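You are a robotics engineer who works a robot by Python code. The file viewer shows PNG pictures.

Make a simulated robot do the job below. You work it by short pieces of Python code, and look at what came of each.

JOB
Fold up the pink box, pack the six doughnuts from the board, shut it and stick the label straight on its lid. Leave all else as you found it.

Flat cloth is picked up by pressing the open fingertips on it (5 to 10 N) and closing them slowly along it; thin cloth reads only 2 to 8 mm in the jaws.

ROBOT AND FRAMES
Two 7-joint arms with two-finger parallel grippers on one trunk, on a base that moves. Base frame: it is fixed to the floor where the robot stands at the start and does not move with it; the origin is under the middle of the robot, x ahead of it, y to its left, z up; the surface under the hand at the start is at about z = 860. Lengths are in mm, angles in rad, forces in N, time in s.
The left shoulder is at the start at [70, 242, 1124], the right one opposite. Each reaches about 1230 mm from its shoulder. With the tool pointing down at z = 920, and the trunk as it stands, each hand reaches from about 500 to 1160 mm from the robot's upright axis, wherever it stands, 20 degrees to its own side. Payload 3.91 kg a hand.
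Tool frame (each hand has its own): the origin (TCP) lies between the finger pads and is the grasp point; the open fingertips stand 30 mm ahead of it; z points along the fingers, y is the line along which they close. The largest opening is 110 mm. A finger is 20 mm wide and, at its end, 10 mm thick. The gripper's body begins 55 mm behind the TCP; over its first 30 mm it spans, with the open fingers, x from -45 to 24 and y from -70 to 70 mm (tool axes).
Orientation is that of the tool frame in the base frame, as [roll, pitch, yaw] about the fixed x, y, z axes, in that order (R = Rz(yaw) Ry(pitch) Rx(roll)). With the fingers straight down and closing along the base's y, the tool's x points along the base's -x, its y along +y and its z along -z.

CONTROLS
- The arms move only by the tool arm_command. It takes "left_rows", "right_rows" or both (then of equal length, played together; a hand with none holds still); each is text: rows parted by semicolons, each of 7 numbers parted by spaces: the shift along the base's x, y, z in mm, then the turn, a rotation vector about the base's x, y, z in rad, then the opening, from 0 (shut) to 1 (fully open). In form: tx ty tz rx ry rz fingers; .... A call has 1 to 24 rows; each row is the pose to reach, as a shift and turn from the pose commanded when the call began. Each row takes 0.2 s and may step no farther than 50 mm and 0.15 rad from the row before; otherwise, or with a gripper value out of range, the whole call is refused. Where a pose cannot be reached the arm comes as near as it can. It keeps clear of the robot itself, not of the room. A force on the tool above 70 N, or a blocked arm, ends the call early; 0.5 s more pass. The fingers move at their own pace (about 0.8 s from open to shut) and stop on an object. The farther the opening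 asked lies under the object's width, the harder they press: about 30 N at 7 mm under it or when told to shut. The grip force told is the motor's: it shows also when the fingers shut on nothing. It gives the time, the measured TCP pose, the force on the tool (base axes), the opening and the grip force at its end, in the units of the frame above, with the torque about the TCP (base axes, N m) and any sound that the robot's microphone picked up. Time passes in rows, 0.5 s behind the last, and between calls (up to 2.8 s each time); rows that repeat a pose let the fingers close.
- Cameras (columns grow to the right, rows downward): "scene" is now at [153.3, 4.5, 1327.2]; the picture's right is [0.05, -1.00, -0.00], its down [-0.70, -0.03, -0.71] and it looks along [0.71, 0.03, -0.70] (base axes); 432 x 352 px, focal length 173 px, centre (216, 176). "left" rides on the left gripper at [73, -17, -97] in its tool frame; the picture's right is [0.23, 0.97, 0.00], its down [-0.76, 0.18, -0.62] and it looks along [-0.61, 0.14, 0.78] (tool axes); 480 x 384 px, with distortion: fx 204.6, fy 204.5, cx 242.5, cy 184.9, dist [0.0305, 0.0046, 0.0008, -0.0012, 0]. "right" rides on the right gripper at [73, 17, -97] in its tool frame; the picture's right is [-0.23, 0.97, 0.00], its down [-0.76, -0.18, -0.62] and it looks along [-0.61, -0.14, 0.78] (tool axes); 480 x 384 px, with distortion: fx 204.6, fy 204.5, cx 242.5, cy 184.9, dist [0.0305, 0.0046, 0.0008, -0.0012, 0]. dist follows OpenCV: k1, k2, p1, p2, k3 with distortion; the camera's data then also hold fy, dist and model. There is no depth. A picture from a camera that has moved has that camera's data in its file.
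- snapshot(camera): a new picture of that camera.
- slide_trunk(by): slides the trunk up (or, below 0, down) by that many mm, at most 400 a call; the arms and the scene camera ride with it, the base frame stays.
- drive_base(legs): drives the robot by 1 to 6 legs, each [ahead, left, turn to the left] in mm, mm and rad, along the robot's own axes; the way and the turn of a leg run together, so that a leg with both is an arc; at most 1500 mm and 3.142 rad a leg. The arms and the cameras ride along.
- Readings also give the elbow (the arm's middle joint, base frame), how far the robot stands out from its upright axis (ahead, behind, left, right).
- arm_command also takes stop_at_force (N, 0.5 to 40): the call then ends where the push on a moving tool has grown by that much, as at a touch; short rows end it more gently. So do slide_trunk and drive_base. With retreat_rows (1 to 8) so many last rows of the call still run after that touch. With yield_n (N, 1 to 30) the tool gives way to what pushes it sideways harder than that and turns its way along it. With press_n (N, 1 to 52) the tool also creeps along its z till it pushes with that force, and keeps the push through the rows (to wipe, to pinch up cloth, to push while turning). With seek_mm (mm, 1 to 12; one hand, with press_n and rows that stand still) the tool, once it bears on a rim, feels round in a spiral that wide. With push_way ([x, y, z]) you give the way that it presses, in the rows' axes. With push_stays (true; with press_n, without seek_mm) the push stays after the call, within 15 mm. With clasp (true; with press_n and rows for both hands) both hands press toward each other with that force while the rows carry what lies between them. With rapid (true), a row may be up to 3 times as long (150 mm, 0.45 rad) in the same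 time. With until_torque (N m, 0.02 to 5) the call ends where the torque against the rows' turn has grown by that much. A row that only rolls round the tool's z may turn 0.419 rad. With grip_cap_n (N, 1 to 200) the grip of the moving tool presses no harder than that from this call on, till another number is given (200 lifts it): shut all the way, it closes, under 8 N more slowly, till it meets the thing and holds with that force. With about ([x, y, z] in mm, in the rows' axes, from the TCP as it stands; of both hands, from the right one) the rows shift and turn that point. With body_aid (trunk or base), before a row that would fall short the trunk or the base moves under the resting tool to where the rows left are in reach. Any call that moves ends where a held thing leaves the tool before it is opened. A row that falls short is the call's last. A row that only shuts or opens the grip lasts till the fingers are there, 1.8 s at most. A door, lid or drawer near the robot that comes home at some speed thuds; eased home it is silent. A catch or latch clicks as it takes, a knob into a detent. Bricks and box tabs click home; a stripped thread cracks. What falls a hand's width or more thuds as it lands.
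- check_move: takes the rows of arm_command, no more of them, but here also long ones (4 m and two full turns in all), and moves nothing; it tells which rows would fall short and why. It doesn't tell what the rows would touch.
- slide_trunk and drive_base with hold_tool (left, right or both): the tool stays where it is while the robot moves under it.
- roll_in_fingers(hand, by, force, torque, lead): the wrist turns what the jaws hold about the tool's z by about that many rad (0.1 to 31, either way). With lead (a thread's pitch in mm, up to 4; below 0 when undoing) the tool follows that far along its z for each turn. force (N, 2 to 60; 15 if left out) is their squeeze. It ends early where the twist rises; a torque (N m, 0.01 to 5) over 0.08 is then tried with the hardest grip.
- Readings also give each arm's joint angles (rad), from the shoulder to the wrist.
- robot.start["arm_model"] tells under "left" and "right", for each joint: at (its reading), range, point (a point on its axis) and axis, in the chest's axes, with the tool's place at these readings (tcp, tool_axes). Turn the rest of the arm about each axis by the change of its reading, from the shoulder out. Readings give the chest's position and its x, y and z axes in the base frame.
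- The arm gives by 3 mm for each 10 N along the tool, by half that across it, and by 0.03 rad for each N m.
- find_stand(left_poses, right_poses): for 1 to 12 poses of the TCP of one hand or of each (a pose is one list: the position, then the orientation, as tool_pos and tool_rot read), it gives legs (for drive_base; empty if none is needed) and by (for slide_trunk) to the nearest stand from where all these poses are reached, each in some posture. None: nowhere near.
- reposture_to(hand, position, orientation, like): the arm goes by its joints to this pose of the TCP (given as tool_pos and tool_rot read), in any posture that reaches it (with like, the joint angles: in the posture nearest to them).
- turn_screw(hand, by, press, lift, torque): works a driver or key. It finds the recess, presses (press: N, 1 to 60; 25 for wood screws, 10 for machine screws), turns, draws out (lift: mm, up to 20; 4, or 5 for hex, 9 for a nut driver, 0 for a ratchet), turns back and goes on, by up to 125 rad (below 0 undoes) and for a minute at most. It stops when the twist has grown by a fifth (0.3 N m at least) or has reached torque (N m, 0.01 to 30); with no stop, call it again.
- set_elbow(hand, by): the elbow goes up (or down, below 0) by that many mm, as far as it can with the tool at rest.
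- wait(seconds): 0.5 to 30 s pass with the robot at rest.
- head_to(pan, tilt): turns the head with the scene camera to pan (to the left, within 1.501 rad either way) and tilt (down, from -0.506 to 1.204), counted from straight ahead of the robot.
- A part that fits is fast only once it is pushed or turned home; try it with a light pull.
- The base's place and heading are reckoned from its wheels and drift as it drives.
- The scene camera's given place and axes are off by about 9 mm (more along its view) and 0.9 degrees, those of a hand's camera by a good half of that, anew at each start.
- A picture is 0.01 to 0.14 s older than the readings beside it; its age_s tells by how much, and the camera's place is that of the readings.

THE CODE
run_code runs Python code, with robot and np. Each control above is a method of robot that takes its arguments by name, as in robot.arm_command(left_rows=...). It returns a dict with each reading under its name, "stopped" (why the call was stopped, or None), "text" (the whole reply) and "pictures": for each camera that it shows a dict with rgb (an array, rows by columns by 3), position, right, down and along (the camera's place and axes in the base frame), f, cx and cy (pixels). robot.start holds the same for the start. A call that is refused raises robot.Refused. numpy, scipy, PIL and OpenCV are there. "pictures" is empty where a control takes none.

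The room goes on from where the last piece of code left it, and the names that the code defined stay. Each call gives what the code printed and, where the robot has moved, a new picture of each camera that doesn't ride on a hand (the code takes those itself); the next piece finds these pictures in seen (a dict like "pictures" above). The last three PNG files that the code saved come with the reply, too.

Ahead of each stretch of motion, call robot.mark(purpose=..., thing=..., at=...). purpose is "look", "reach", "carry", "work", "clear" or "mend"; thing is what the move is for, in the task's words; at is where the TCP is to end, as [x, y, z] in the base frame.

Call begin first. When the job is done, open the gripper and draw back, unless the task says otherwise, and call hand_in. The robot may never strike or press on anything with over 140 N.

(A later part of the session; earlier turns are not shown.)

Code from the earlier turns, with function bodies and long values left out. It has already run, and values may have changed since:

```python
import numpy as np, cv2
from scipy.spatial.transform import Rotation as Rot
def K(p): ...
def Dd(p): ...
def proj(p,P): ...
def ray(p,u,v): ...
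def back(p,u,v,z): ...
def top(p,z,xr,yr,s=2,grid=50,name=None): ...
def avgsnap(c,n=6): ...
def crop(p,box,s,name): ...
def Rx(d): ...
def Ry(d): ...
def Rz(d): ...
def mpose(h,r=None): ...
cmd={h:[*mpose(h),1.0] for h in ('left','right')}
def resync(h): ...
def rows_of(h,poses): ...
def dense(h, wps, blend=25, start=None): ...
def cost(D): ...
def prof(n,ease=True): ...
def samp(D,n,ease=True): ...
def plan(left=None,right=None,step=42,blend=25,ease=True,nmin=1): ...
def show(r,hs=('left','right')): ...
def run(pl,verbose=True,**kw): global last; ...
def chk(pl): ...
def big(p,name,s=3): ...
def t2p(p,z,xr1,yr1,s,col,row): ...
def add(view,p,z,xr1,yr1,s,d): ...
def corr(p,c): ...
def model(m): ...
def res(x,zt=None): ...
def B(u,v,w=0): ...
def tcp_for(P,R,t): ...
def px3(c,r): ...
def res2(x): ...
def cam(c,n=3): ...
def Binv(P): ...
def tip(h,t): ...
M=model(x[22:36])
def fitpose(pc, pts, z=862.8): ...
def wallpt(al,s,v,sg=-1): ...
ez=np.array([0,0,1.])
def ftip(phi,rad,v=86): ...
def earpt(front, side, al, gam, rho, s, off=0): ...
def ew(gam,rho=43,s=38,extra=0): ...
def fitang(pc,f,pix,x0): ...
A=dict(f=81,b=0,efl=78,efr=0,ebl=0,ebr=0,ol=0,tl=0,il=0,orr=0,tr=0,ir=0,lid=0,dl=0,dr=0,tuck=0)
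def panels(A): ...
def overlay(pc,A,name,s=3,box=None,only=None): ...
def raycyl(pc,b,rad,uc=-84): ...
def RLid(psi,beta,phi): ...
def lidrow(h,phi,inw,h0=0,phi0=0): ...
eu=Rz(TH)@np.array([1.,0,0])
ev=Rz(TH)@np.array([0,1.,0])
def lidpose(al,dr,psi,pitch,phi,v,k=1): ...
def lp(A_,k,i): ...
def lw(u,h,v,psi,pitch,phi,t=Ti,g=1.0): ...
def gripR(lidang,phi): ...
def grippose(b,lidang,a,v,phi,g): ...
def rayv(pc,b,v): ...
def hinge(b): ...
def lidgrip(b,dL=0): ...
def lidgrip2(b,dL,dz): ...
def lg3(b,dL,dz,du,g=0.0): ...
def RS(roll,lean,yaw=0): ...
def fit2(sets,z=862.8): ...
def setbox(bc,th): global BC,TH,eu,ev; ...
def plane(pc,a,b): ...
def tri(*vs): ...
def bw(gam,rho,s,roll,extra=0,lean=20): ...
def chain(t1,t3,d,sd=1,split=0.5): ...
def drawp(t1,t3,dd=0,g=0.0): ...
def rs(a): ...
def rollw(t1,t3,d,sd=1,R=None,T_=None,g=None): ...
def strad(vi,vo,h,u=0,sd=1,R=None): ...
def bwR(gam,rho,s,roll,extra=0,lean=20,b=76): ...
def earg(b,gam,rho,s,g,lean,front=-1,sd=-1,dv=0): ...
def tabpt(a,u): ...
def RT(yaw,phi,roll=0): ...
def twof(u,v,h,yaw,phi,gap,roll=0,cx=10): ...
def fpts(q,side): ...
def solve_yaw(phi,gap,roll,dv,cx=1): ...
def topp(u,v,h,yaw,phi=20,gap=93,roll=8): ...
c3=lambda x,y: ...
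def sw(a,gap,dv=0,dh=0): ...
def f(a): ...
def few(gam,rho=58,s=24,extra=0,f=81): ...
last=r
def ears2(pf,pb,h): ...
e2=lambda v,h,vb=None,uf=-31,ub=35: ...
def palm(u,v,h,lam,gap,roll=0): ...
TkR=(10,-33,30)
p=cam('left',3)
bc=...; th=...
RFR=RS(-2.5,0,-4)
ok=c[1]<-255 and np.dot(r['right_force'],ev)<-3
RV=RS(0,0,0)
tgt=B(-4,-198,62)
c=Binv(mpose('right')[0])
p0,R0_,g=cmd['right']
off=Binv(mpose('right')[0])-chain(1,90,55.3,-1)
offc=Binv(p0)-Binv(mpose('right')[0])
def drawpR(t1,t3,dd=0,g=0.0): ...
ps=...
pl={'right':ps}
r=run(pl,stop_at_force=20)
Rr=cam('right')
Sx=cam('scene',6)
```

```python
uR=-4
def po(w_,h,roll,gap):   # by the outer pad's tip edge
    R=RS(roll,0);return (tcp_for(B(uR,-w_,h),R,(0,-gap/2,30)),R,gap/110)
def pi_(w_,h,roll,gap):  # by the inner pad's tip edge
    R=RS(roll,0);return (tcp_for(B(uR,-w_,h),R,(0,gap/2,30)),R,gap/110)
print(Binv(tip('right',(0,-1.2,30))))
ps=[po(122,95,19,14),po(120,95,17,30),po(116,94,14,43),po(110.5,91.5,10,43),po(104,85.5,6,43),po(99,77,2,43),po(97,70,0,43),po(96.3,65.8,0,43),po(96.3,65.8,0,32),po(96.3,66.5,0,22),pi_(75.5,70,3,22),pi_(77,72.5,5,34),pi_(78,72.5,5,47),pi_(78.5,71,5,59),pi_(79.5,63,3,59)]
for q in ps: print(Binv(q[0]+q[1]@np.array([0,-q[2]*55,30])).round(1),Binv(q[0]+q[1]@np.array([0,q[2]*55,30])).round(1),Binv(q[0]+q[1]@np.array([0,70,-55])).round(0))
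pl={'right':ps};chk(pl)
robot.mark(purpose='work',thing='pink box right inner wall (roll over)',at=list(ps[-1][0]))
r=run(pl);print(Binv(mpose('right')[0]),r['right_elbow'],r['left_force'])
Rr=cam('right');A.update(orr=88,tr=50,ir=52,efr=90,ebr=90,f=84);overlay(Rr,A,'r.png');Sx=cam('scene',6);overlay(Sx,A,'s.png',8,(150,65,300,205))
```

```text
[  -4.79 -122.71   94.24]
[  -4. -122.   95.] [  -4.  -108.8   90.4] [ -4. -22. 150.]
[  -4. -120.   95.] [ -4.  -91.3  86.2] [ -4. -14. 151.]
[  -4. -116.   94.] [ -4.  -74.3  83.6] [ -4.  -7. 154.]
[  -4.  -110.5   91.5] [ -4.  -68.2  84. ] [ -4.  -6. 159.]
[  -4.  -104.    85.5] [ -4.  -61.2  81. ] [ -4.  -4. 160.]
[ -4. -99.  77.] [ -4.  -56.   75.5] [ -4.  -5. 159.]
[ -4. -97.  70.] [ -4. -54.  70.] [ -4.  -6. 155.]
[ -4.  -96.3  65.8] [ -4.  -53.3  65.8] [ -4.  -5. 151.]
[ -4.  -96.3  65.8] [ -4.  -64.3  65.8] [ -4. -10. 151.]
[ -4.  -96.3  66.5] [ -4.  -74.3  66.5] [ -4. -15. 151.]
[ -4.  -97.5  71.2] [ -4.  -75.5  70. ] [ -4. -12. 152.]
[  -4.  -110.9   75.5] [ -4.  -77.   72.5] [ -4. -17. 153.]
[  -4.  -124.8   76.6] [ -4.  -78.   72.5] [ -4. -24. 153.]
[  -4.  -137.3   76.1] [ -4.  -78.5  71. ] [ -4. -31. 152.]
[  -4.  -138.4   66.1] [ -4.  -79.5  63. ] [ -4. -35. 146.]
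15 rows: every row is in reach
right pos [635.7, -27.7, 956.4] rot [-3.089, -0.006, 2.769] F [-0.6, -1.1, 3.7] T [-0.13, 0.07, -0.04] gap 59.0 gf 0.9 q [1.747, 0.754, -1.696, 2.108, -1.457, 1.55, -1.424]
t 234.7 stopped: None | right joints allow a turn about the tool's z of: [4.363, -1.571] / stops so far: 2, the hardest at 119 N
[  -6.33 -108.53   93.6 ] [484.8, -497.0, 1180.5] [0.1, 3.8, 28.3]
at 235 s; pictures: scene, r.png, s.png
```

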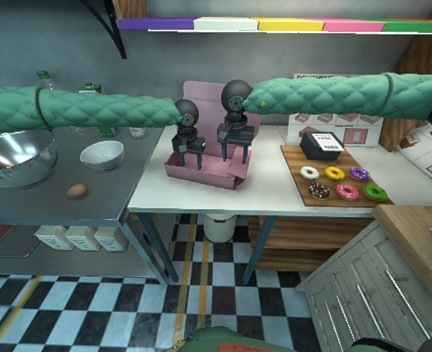

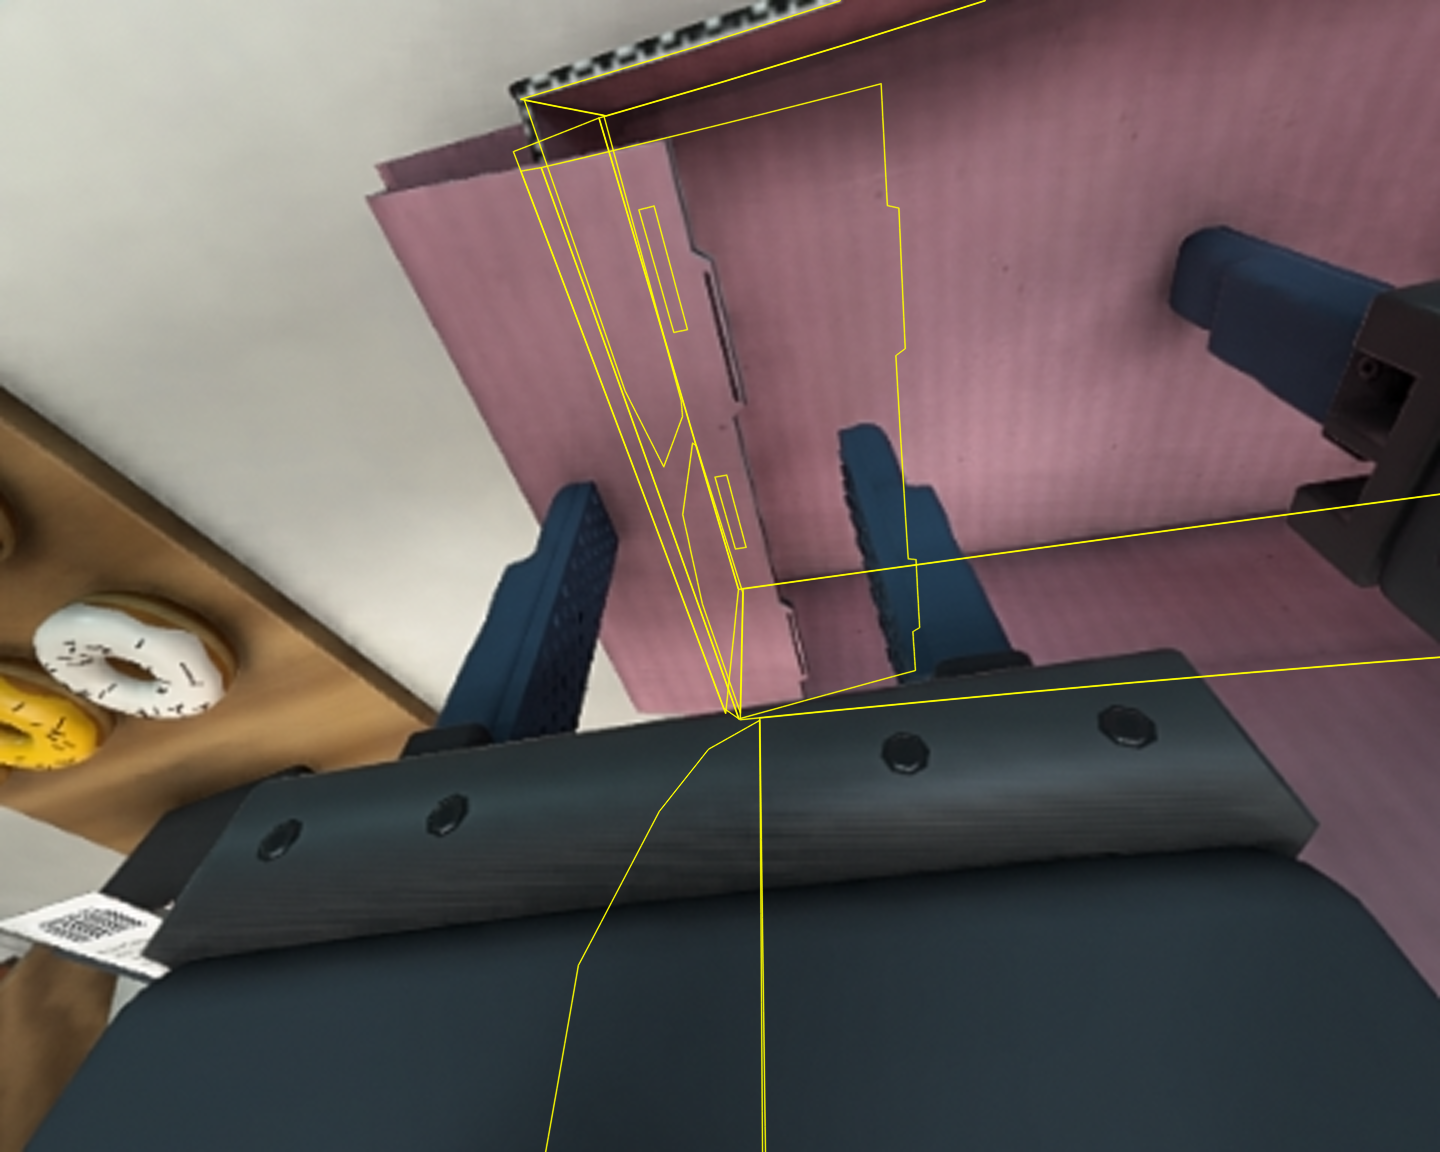

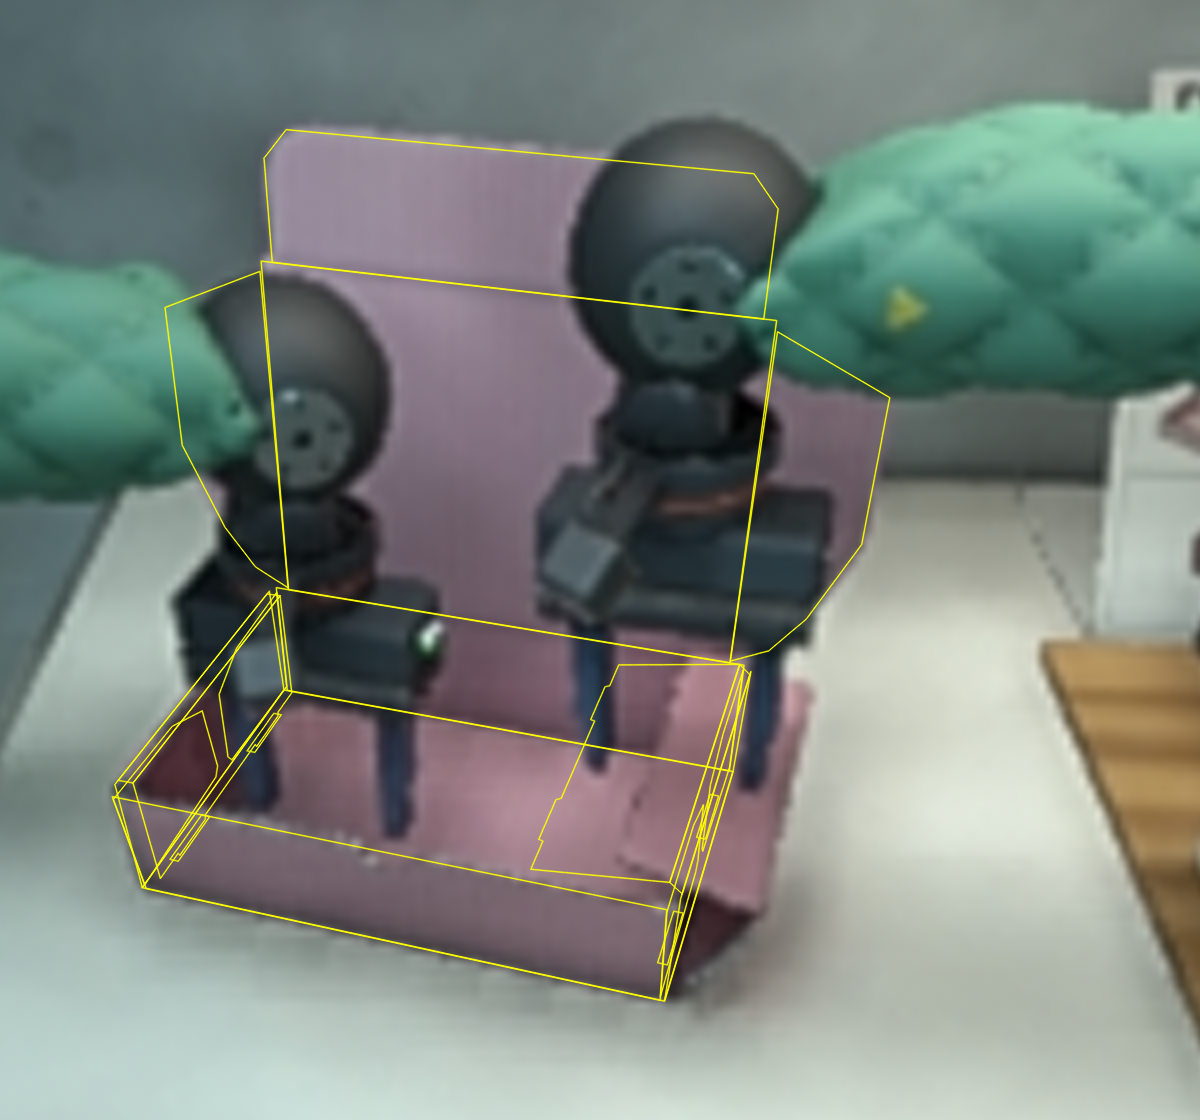

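```python
def f(a):
    q=chain(a[0],a[1],61,-1,0.45);q2=chain(a[0],a[1],0,-1,0.45);n=np.array([0,-np.sin(np.radians(a[1])),-np.cos(np.radians(a[1]))])*2.5
    q3=chain(a[0],a[1],63,-1,0.45)
    return [q+n+[-78.7,0,0],q2+n+[-81,0,0],q3+n+[-31,0,0],q3+n+[31,0,0]]
x,e=fitang(Rr,f,[(666,141),(367,197),(741,403),(788,603)],[55,165]);print(x,e,f(x))
c=Binv(tip('right',(0,-29.5,30)));q2=f(x)[1];print(c,'d',np.hypot(c[1]-q2[1],c[2]-q2[2]))
print(Binv(mpose('left')[0]),Binv(cmd['right'][0]),Binv(mpose('right')[0]))
```

```text
[ 55.23 173.12] 3.844977865783065 [array([ -78.7 , -101.88,   68.49]), array([ -81.  , -162.44,   61.18]), array([-31.  , -99.9 ,  68.73]), array([ 31.  , -99.9 ,  68.73])]
[  -6.41 -139.56   65.19] d 23.22893522513852
[-12.34  59.47  30.4 ] [  -4.   -107.39   94.5 ] [  -6.33 -108.53   93.6 ]
at 235 s; pictures: none, as the robot has not moved
```

```python
def cpt(t1,t3,d=23):
    q=chain(t1,t3,d,1,0.45);n=np.array([0,np.sin(np.radians(t3)),-np.cos(np.radians(t3))])*2.5;q=q+n;return q[1],q[2]
print(cpt(55.2,173))
ps=[po(*cpt(a,b),ro,g_) for a,b,ro,g_ in [(61,174,-1,55),(69,176,-5,48),(77,178,-8,38),(84,180,-7,26),(89,182,-4,14),(90.5,182,0,4)]]
ps+=[po(98.5,70.5,5,4),pi_(94.3,70.7,9,4)]+[pi_(94,71,9,g_) for g_ in (10,18,26,34,42,50)]
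for q in ps: print(Binv(q[0]+q[1]@np.array([0,-q[2]*55,30])).round(1),Binv(q[0]+q[1]@np.array([0,q[2]*55,30])).round(1),Binv(q[0]+q[1]@np.array([0,70,-55])).round(0))
pl={'right':ps};chk(pl)
robot.mark(purpose='mend',thing='pink box right inner wall (roll over)',at=list(ps[-1][0]))
r=run(pl);print(Binv(mpose('right')[0]),r['right_elbow'],r['left_force'])
Rr=cam('right');A.update(orr=88,tr=45,ir=47,efr=90,ebr=90,f=84);overlay(Rr,A,'r.png');Sx=cam('scene',6);overlay(Sx,A,'s.png',8,(150,65,300,205))
```

```text
(np.float64(139.65802483890158), np.float64(63.96229109444669))
[  -4.  -133.6   66.8] [ -4.  -78.6  67.8] [ -4. -38. 154.]
[  -4.  -124.7   69.5] [ -4.  -76.9  73.7] [ -4. -39. 162.]
[  -4.  -115.5   71. ] [ -4.  -77.8  76.3] [ -4. -39. 168.]
[  -4.  -107.2   71.1] [ -4.  -81.3  74.3] [ -4. -35. 166.]
[  -4.  -101.1   70.4] [ -4.  -87.2  71.3] [ -4. -30. 161.]
[ -4.  -99.4  70.3] [ -4.  -95.4  70.3] [ -4. -27. 155.]
[ -4.  -98.5  70.5] [ -4.  -94.5  70.2] [ -4. -19. 149.]
[ -4.  -98.3  71.3] [ -4.  -94.3  70.7] [ -4. -14. 144.]
[  -4.  -103.9   72.6] [ -4. -94.  71.] [ -4. -17. 145.]
[  -4.  -111.8   73.8] [ -4. -94.  71.] [ -4. -20. 145.]
[  -4.  -119.7   75.1] [ -4. -94.  71.] [ -4. -24. 146.]
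[  -4.  -127.6   76.3] [ -4. -94.  71.] [ -4. -28. 147.]
[  -4.  -135.5   77.6] [ -4. -94.  71.] [ -4. -32. 147.]
[  -4.  -143.4   78.8] [ -4. -94.  71.] [ -4. -36. 148.]
14 rows: every row is in reach
right pos [634.4, -32.9, 967.9] rot [-2.994, -0.005, 2.771] F [0.0, -2.0, 1.4] T [0.06, -0.03, -0.03] gap 49.9 gf 0.1 q [1.768, 0.728, -1.71, 2.091, -1.428, 1.634, -1.419]
t 237.8 stopped: None | right joints allow a turn about the tool's z of: [4.712, -1.571] / stops so far: 2, the hardest at 119 N
[  -5.63 -113.84  105.1 ] [493.6, -485.3, 1198.6] [-0.9, 1.7, 30.1]
at 238 s; pictures: scene, r.png, s.png
```

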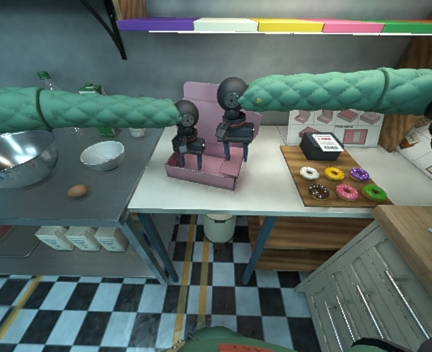

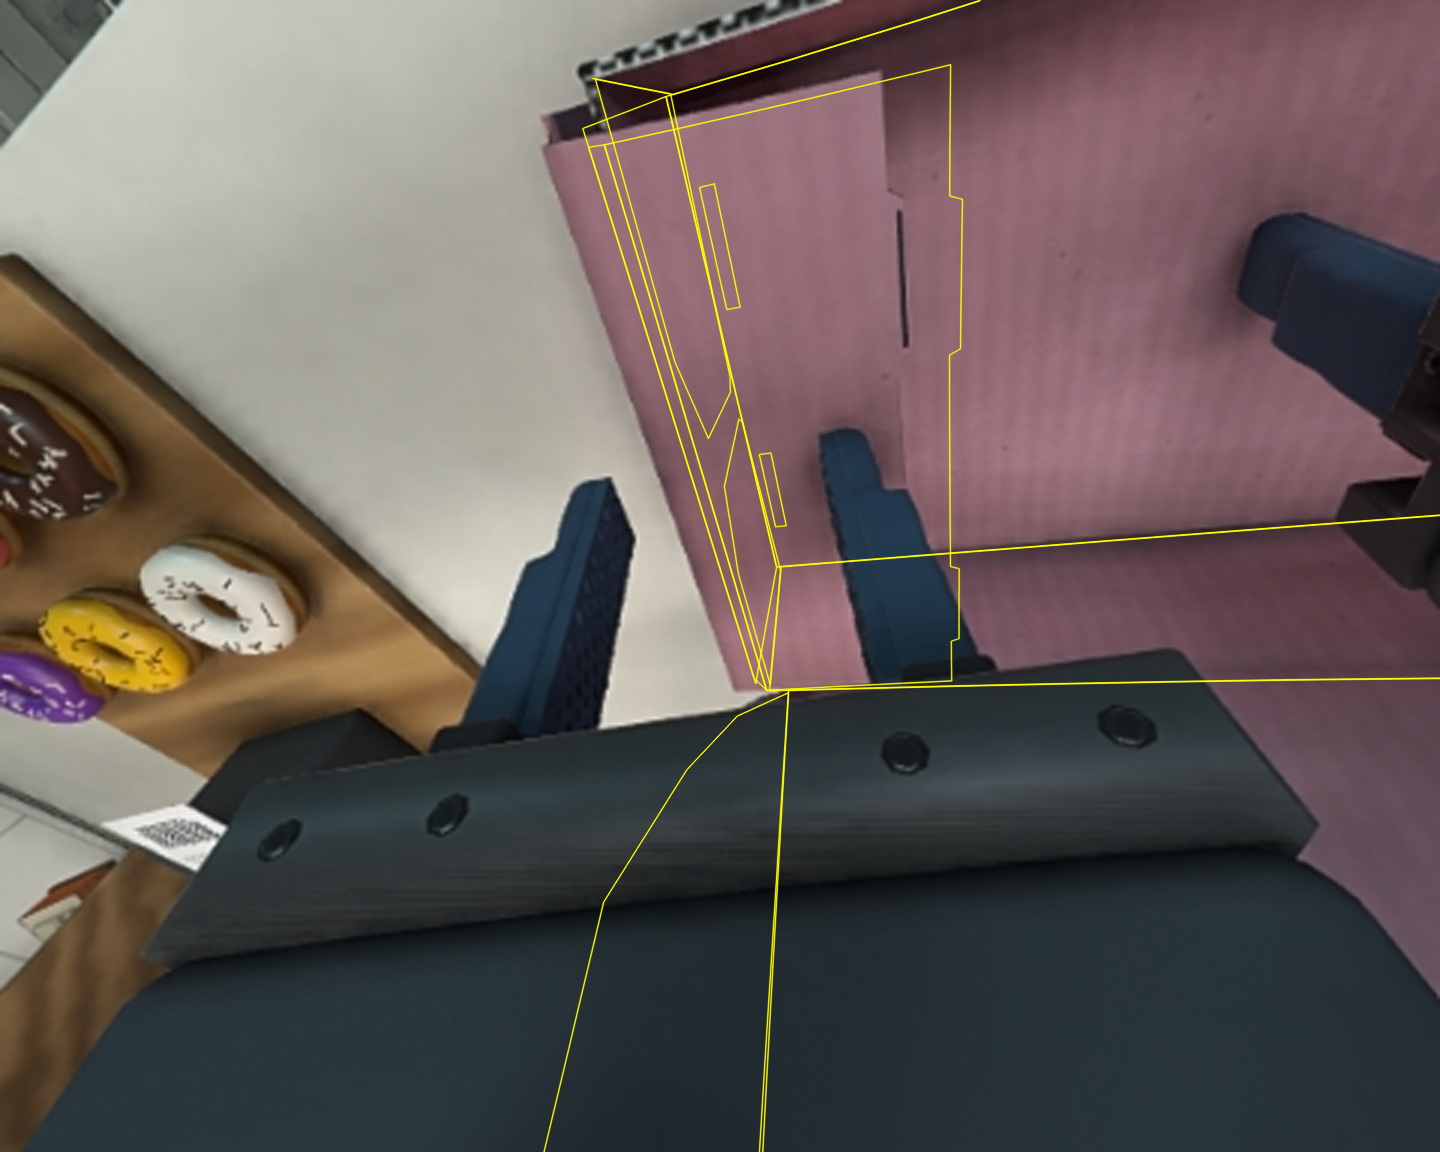

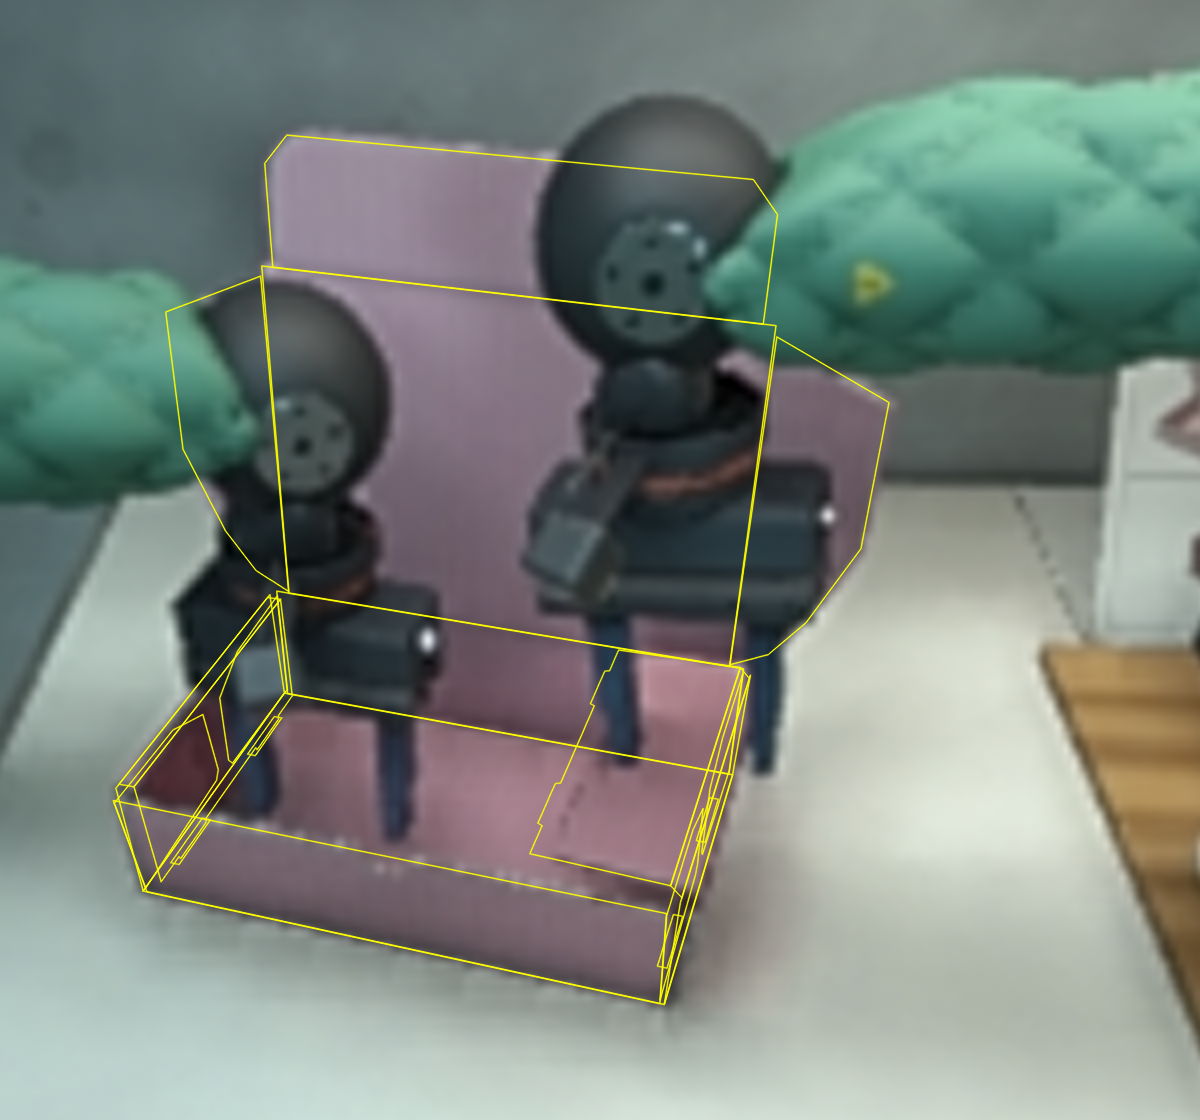

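```python
def pc_(u,w_,h,roll,lam,wo):
    gap=(wo-w_)/np.cos(np.radians(roll));R=RS(roll,lam);return (tcp_for(B(u,-w_,h),R,(10,gap/2,30)),R,gap/110)
print(Binv(cmd['right'][0]),Binv(mpose('right')[0]))
ps=[pc_(-14,88,69,7,0,143),pc_(-14,84,63,4,3,143),pc_(-13,83.5,55,1,8,138.5),pc_(-11,87,46,0,14,134),pc_(-8,93.5,37,0,21,131.5),pc_(-5,102,30,0,28,130.5),pc_(-1,109,24.5,0,35,130),pc_(2.3,114.5,21,0,40,129.5)]
for q in ps: print(round(q[2]*110,1),Binv(q[0]+q[1]@np.array([24,0,-55])).round(1),Binv(q[0]+q[1]@np.array([73,17,-97])).round(0))
pl={'right':ps};chk(pl)
robot.mark(purpose='work',thing='pink box right inner wall (roll down)',at=list(ps[-1][0]))
r=run(pl,stop_at_force=25);print(Binv(tip('right',(0,0,30))),r['right_elbow'],r['left_force'])
Rr=cam('right');A.update(orr=89,tr=70,ir=104);overlay(Rr,A,'r.png');Sx=cam('scene',6);overlay(Sx,A,'s.png',8,(150,65,300,215))
```

```text
[  -4.   -114.    104.54] [  -5.63 -113.84  105.1 ]
55.4 [ -28.  -105.1  156.7] [-77. -83. 196.]
59.1 [ -32.5 -107.6  149. ] [-84. -88. 187.]
55.0 [ -38.8 -109.5  137.7] [-93. -92. 172.]
47.0 [ -45.1 -110.5  125.1] [-103.  -94.  154.]
38.0 [ -51.5 -112.5  111.3] [-112.  -95.  133.]
28.5 [ -57.3 -116.2   98.5] [-120.  -99.  113.]
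21.0 [ -61.2 -119.5   86.1] [-125. -102.   92.]
15.0 [ -63.1 -122.    77.1] [-128. -105.   78.]
8 rows: every row is in reach
right pos [631.5, -32.8, 932.5] rot [-3.14, 0.322, 2.766] F [-3.6, -6.3, -4.0] T [-0.03, 0.04, -0.04] gap 30.1 gf 5.3 q [1.759, 0.757, -1.77, 2.251, -1.824, 1.529, -1.26]
t 240.1 stopped: stopped in row 6 (right hand): the force on the tool changed by as much as was asked; the commanded pose now lies on the row's line, as far along as the tool got | right joints allow a turn about the tool's z of: [4.363, -1.745] / stops so far: 2, the hardest at 119 N / stopped in row 6 (right hand): the force on the tool changed by as much as was asked; the commanded pose now lies on the row's line, as far along as the tool got
[   1.13 -114.86   41.24] [484.7, -496.6, 1182.5] [-1.0, 4.2, 30.2]
at 240 s; pictures: scene, r.png, s.png
```

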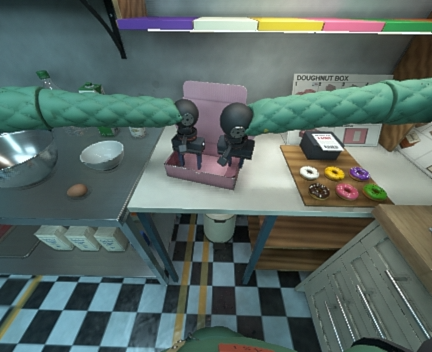

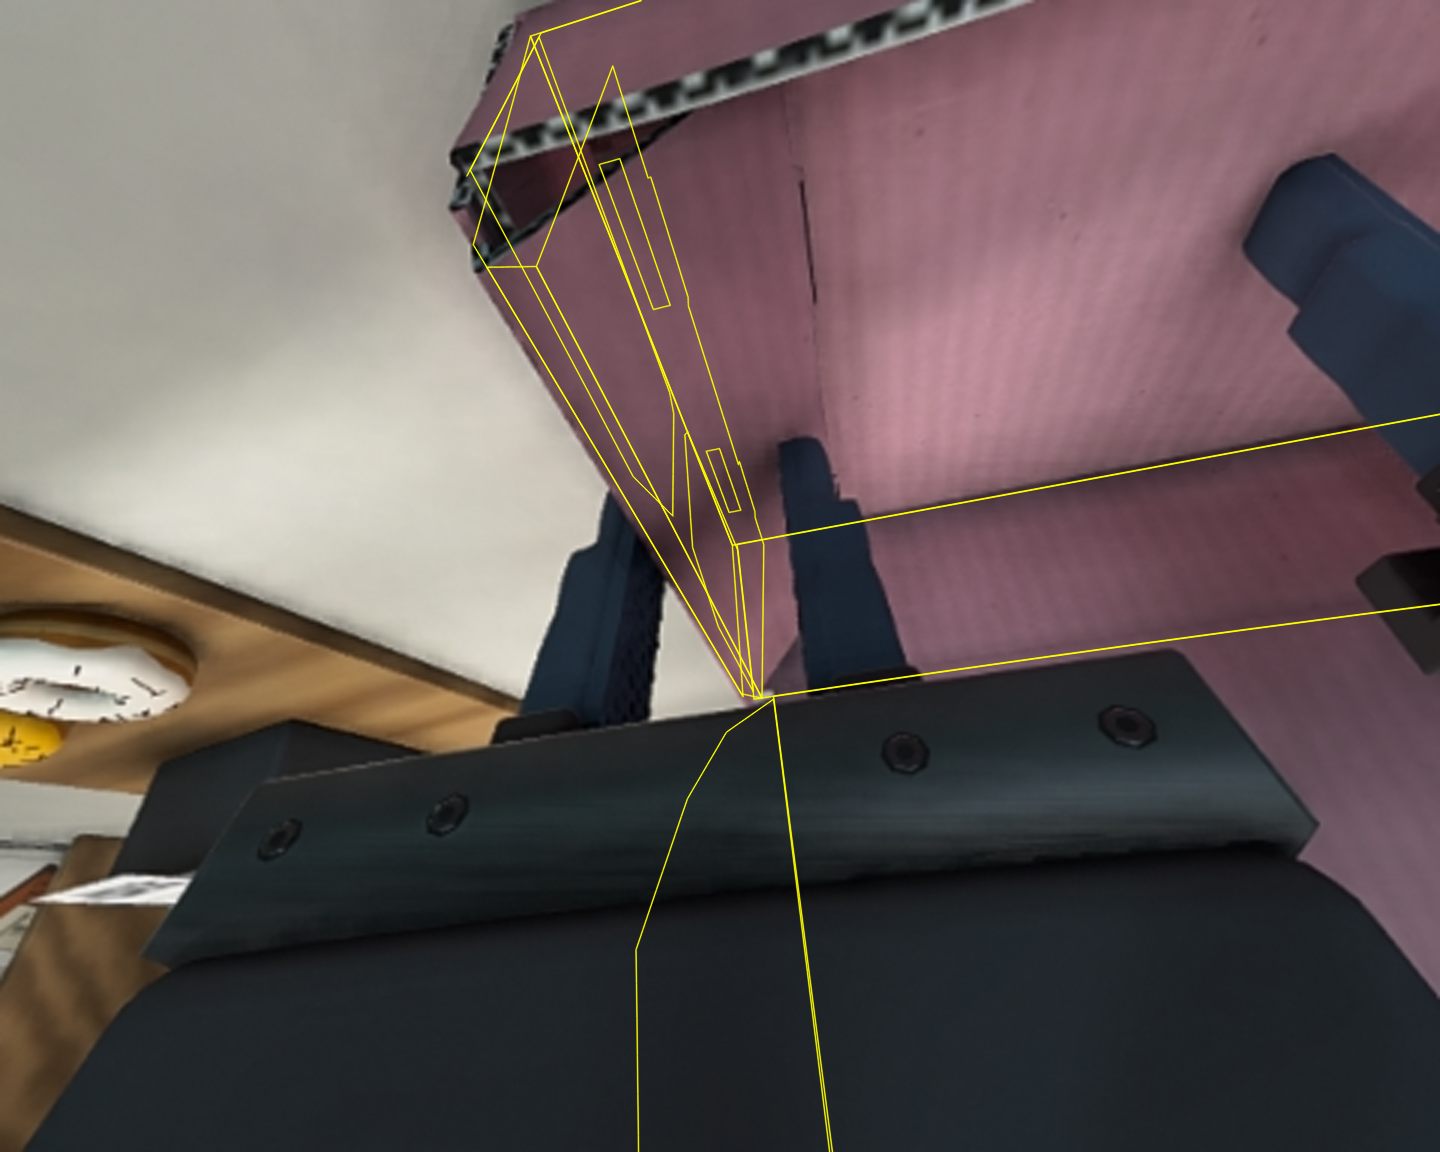

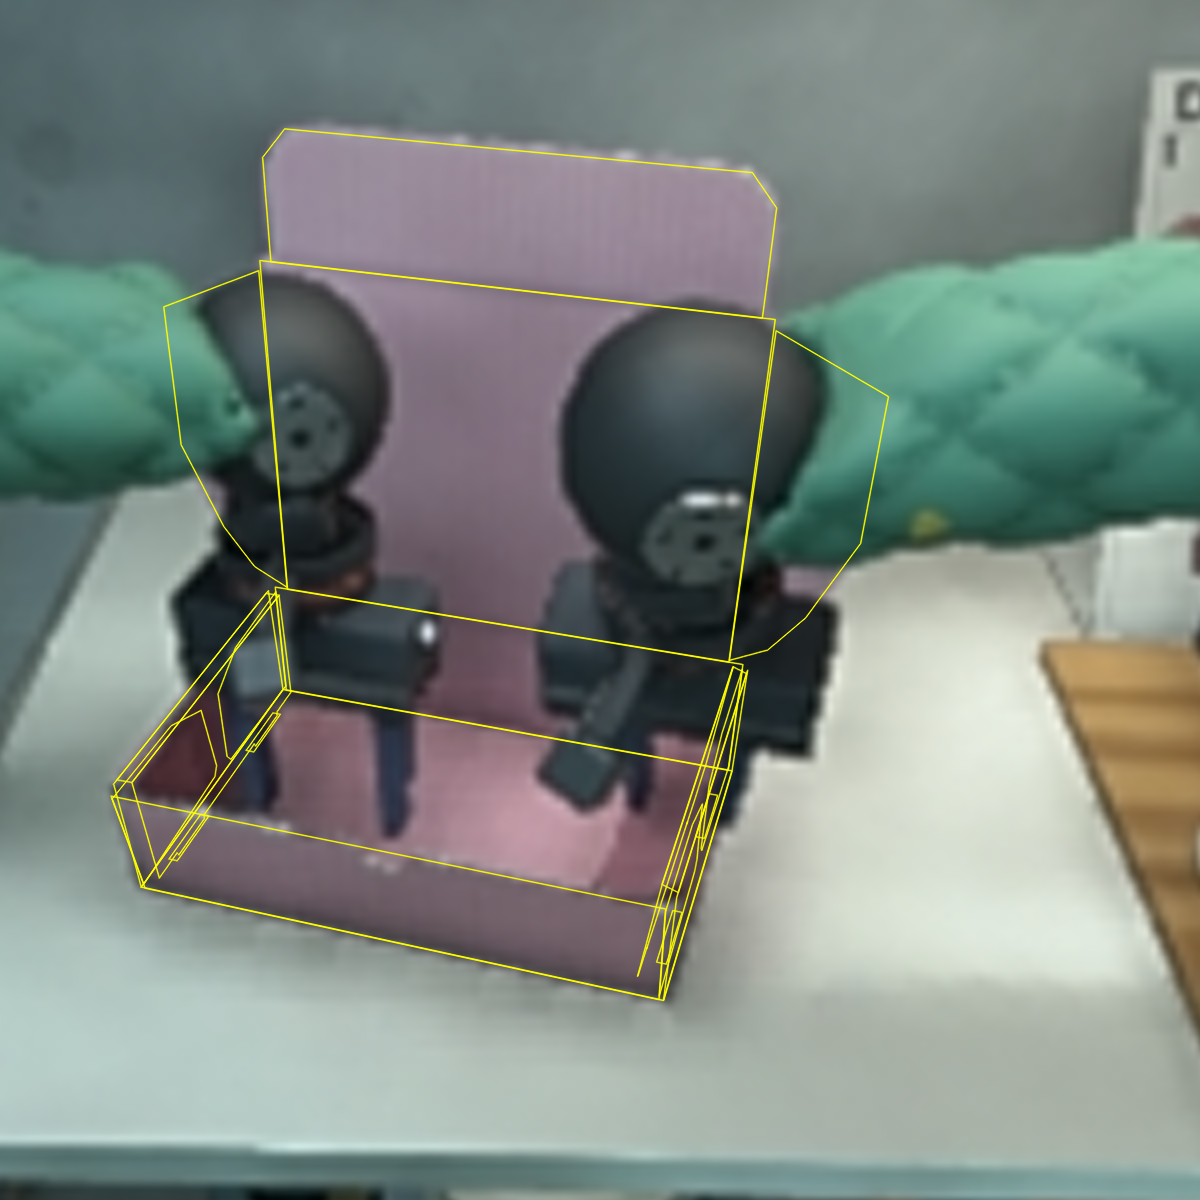

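```python
print(cmd)
print(last['text'] if isinstance(last,dict) and 'text' in last else last)
Sx=cam('scene','s0.png') if False else None
```

```text
{'left': [array([692.6, 129.5, 893.2]), array([[-0.94,  0.35,  0.  ],
       [ 0.35,  0.94,  0.  ],
       [ 0.  ,  0.  , -1.  ]]), 0.5454545454545454], 'right': [array([631.5, -32.8, 932.5]), array([[-0.88,  0.37,  0.29],
       [ 0.35,  0.93, -0.12],
       [-0.32, -0.  , -0.95]]), np.float64(0.13636363636363635)]}
clock: 240.1
left_tool_pos: [691.9, 131.0, 893.2]
left_tool_rot: [3.141, -0.001, 2.788]
left_force: [-1.0, 4.2, 30.2]
left_still pressing with: 30
left_ft_torque: [0.08, 0.0, -0.05]
left_finger_gap: 59.4
left_gripper_force: 0.1
left_joint angles: [1.712, 0.588, -1.789, 1.948, 1.621, -1.396, 0.986]
left_elbow: [537.8, 603.9, 1172.4]
right_tool_pos: [631.5, -32.8, 932.5]
right_tool_rot: [-3.14, 0.322, 2.766]
right_force: [-3.6, -6.3, -4.0]
right_ft_torque: [-0.03, 0.04, -0.04]
right_finger_gap: 30.1
right_gripper_force: 5.3
right_joint angles: [1.759, 0.757, -1.77, 2.251, -1.824, 1.529, -1.26]
right_elbow: [484.7, -496.6, 1182.5]
right joints allow a turn about the tool's z of: [4.363, -1.745]
trunk travel left (down, up): [-559.0, 381.0]
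robot x, y, heading: [-0.6, 86.9, 0.004]
stands out: [745.0, 270.0, 596.0, 675.0]
chest position: [8.0, 88.0, 1113.7]
chest axes: [[1.0, 0.0026, -0.0073], [-0.0026, 1.0, 0.0011], [0.0073, -0.0011, 1.0]]
head pan, tilt: [-0.098, 0.77]
stops so far: 2, the hardest at 119 N
stopped in row 6 (right hand): the force on the tool changed by as much as was asked; the commanded pose now lies on the row's line, as far along as the tool got
at 240 s; pictures: none, as the robot has not moved
```

```python
Sx=cam('scene');Lx=cam('left');Rx_=cam('right')
print(A)
overlay(Sx,A,'s.png',8,(150,65,300,215))
crop(Rx_,(0,0,480,384),3,'r.png');crop(Lx,(0,0,480,384),3,'l.png')
print(M)
```

```text
{'f': 84, 'b': 86, 'efl': 92, 'efr': 90, 'ebl': 92, 'ebr': 90, 'ol': 90, 'tl': 88, 'il': 92, 'orr': 89, 'tr': 70, 'ir': 104, 'lid': -2, 'dl': 0, 'dr': 0, 'tuck': 0}
{'BLf': (np.float64(62.099094707668904), np.float64(122.20246510888846)), 'BLn': (np.float64(27.326880214310425), np.float64(122.20246510888846)), 'FLf': (np.float64(-27.326880214310425), np.float64(122.20246510888846)), 'FLn': (np.float64(-62.099094707668904), np.float64(122.20246510888846)), 'BRf': (np.float64(62.099094707668904), np.float64(-122.20246510888846)), 'BRn': (np.float64(27.326880214310425), np.float64(-122.20246510888846)), 'FRf': (np.float64(-27.326880214310425), np.float64(-122.20246510888846)), 'FRn': (np.float64(-62.099094707668904), np.float64(-122.20246510888846)), 'BLc': (np.float64(44.712987460989666), np.float64(122.20246510888846)), 'FLc': (np.float64(-44.712987460989666), np.float64(122.20246510888846)), 'BRc': (np.float64(44.712987460989666), np.float64(-122.20246510888846)), 'FRc': (np.float64(-44.712987460989666), np.float64(-122.20246510888846)), 'notch': (np.float64(-136.45632375608423), 0), 'wFL': (np.float64(-147.0033150709271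), np.float64(125.7125864263757)), 'iBR': (np.float64(78.70637841629214), np.float64(-260.3303139668707)), 'iBL': (np.float64(78.70637841629214), np.float64(260.3303139668707)), 'iFL': (np.float64(-78.70637841629214), np.float64(260.3303139668707)), 'iFR': (np.float64(-78.70637841629214), np.float64(-260.3303139668707)), 'lidR': (np.float64(148.98346203800398), np.float64(-118.58294053703956)), 'lidL': (np.float64(148.98346203800398), np.float64(118.58294053703956)), 'eBL': (np.float64(129.08132657616196), np.float64(206.22517645956853)), 'eBR': (np.float64(129.08132657616196), np.float64(-206.22517645956853)), 'tuckR': (np.float64(313.8402164705964), np.float64(-113.95154336436904))}
at 240 s; pictures: s.png, r.png, l.png
```

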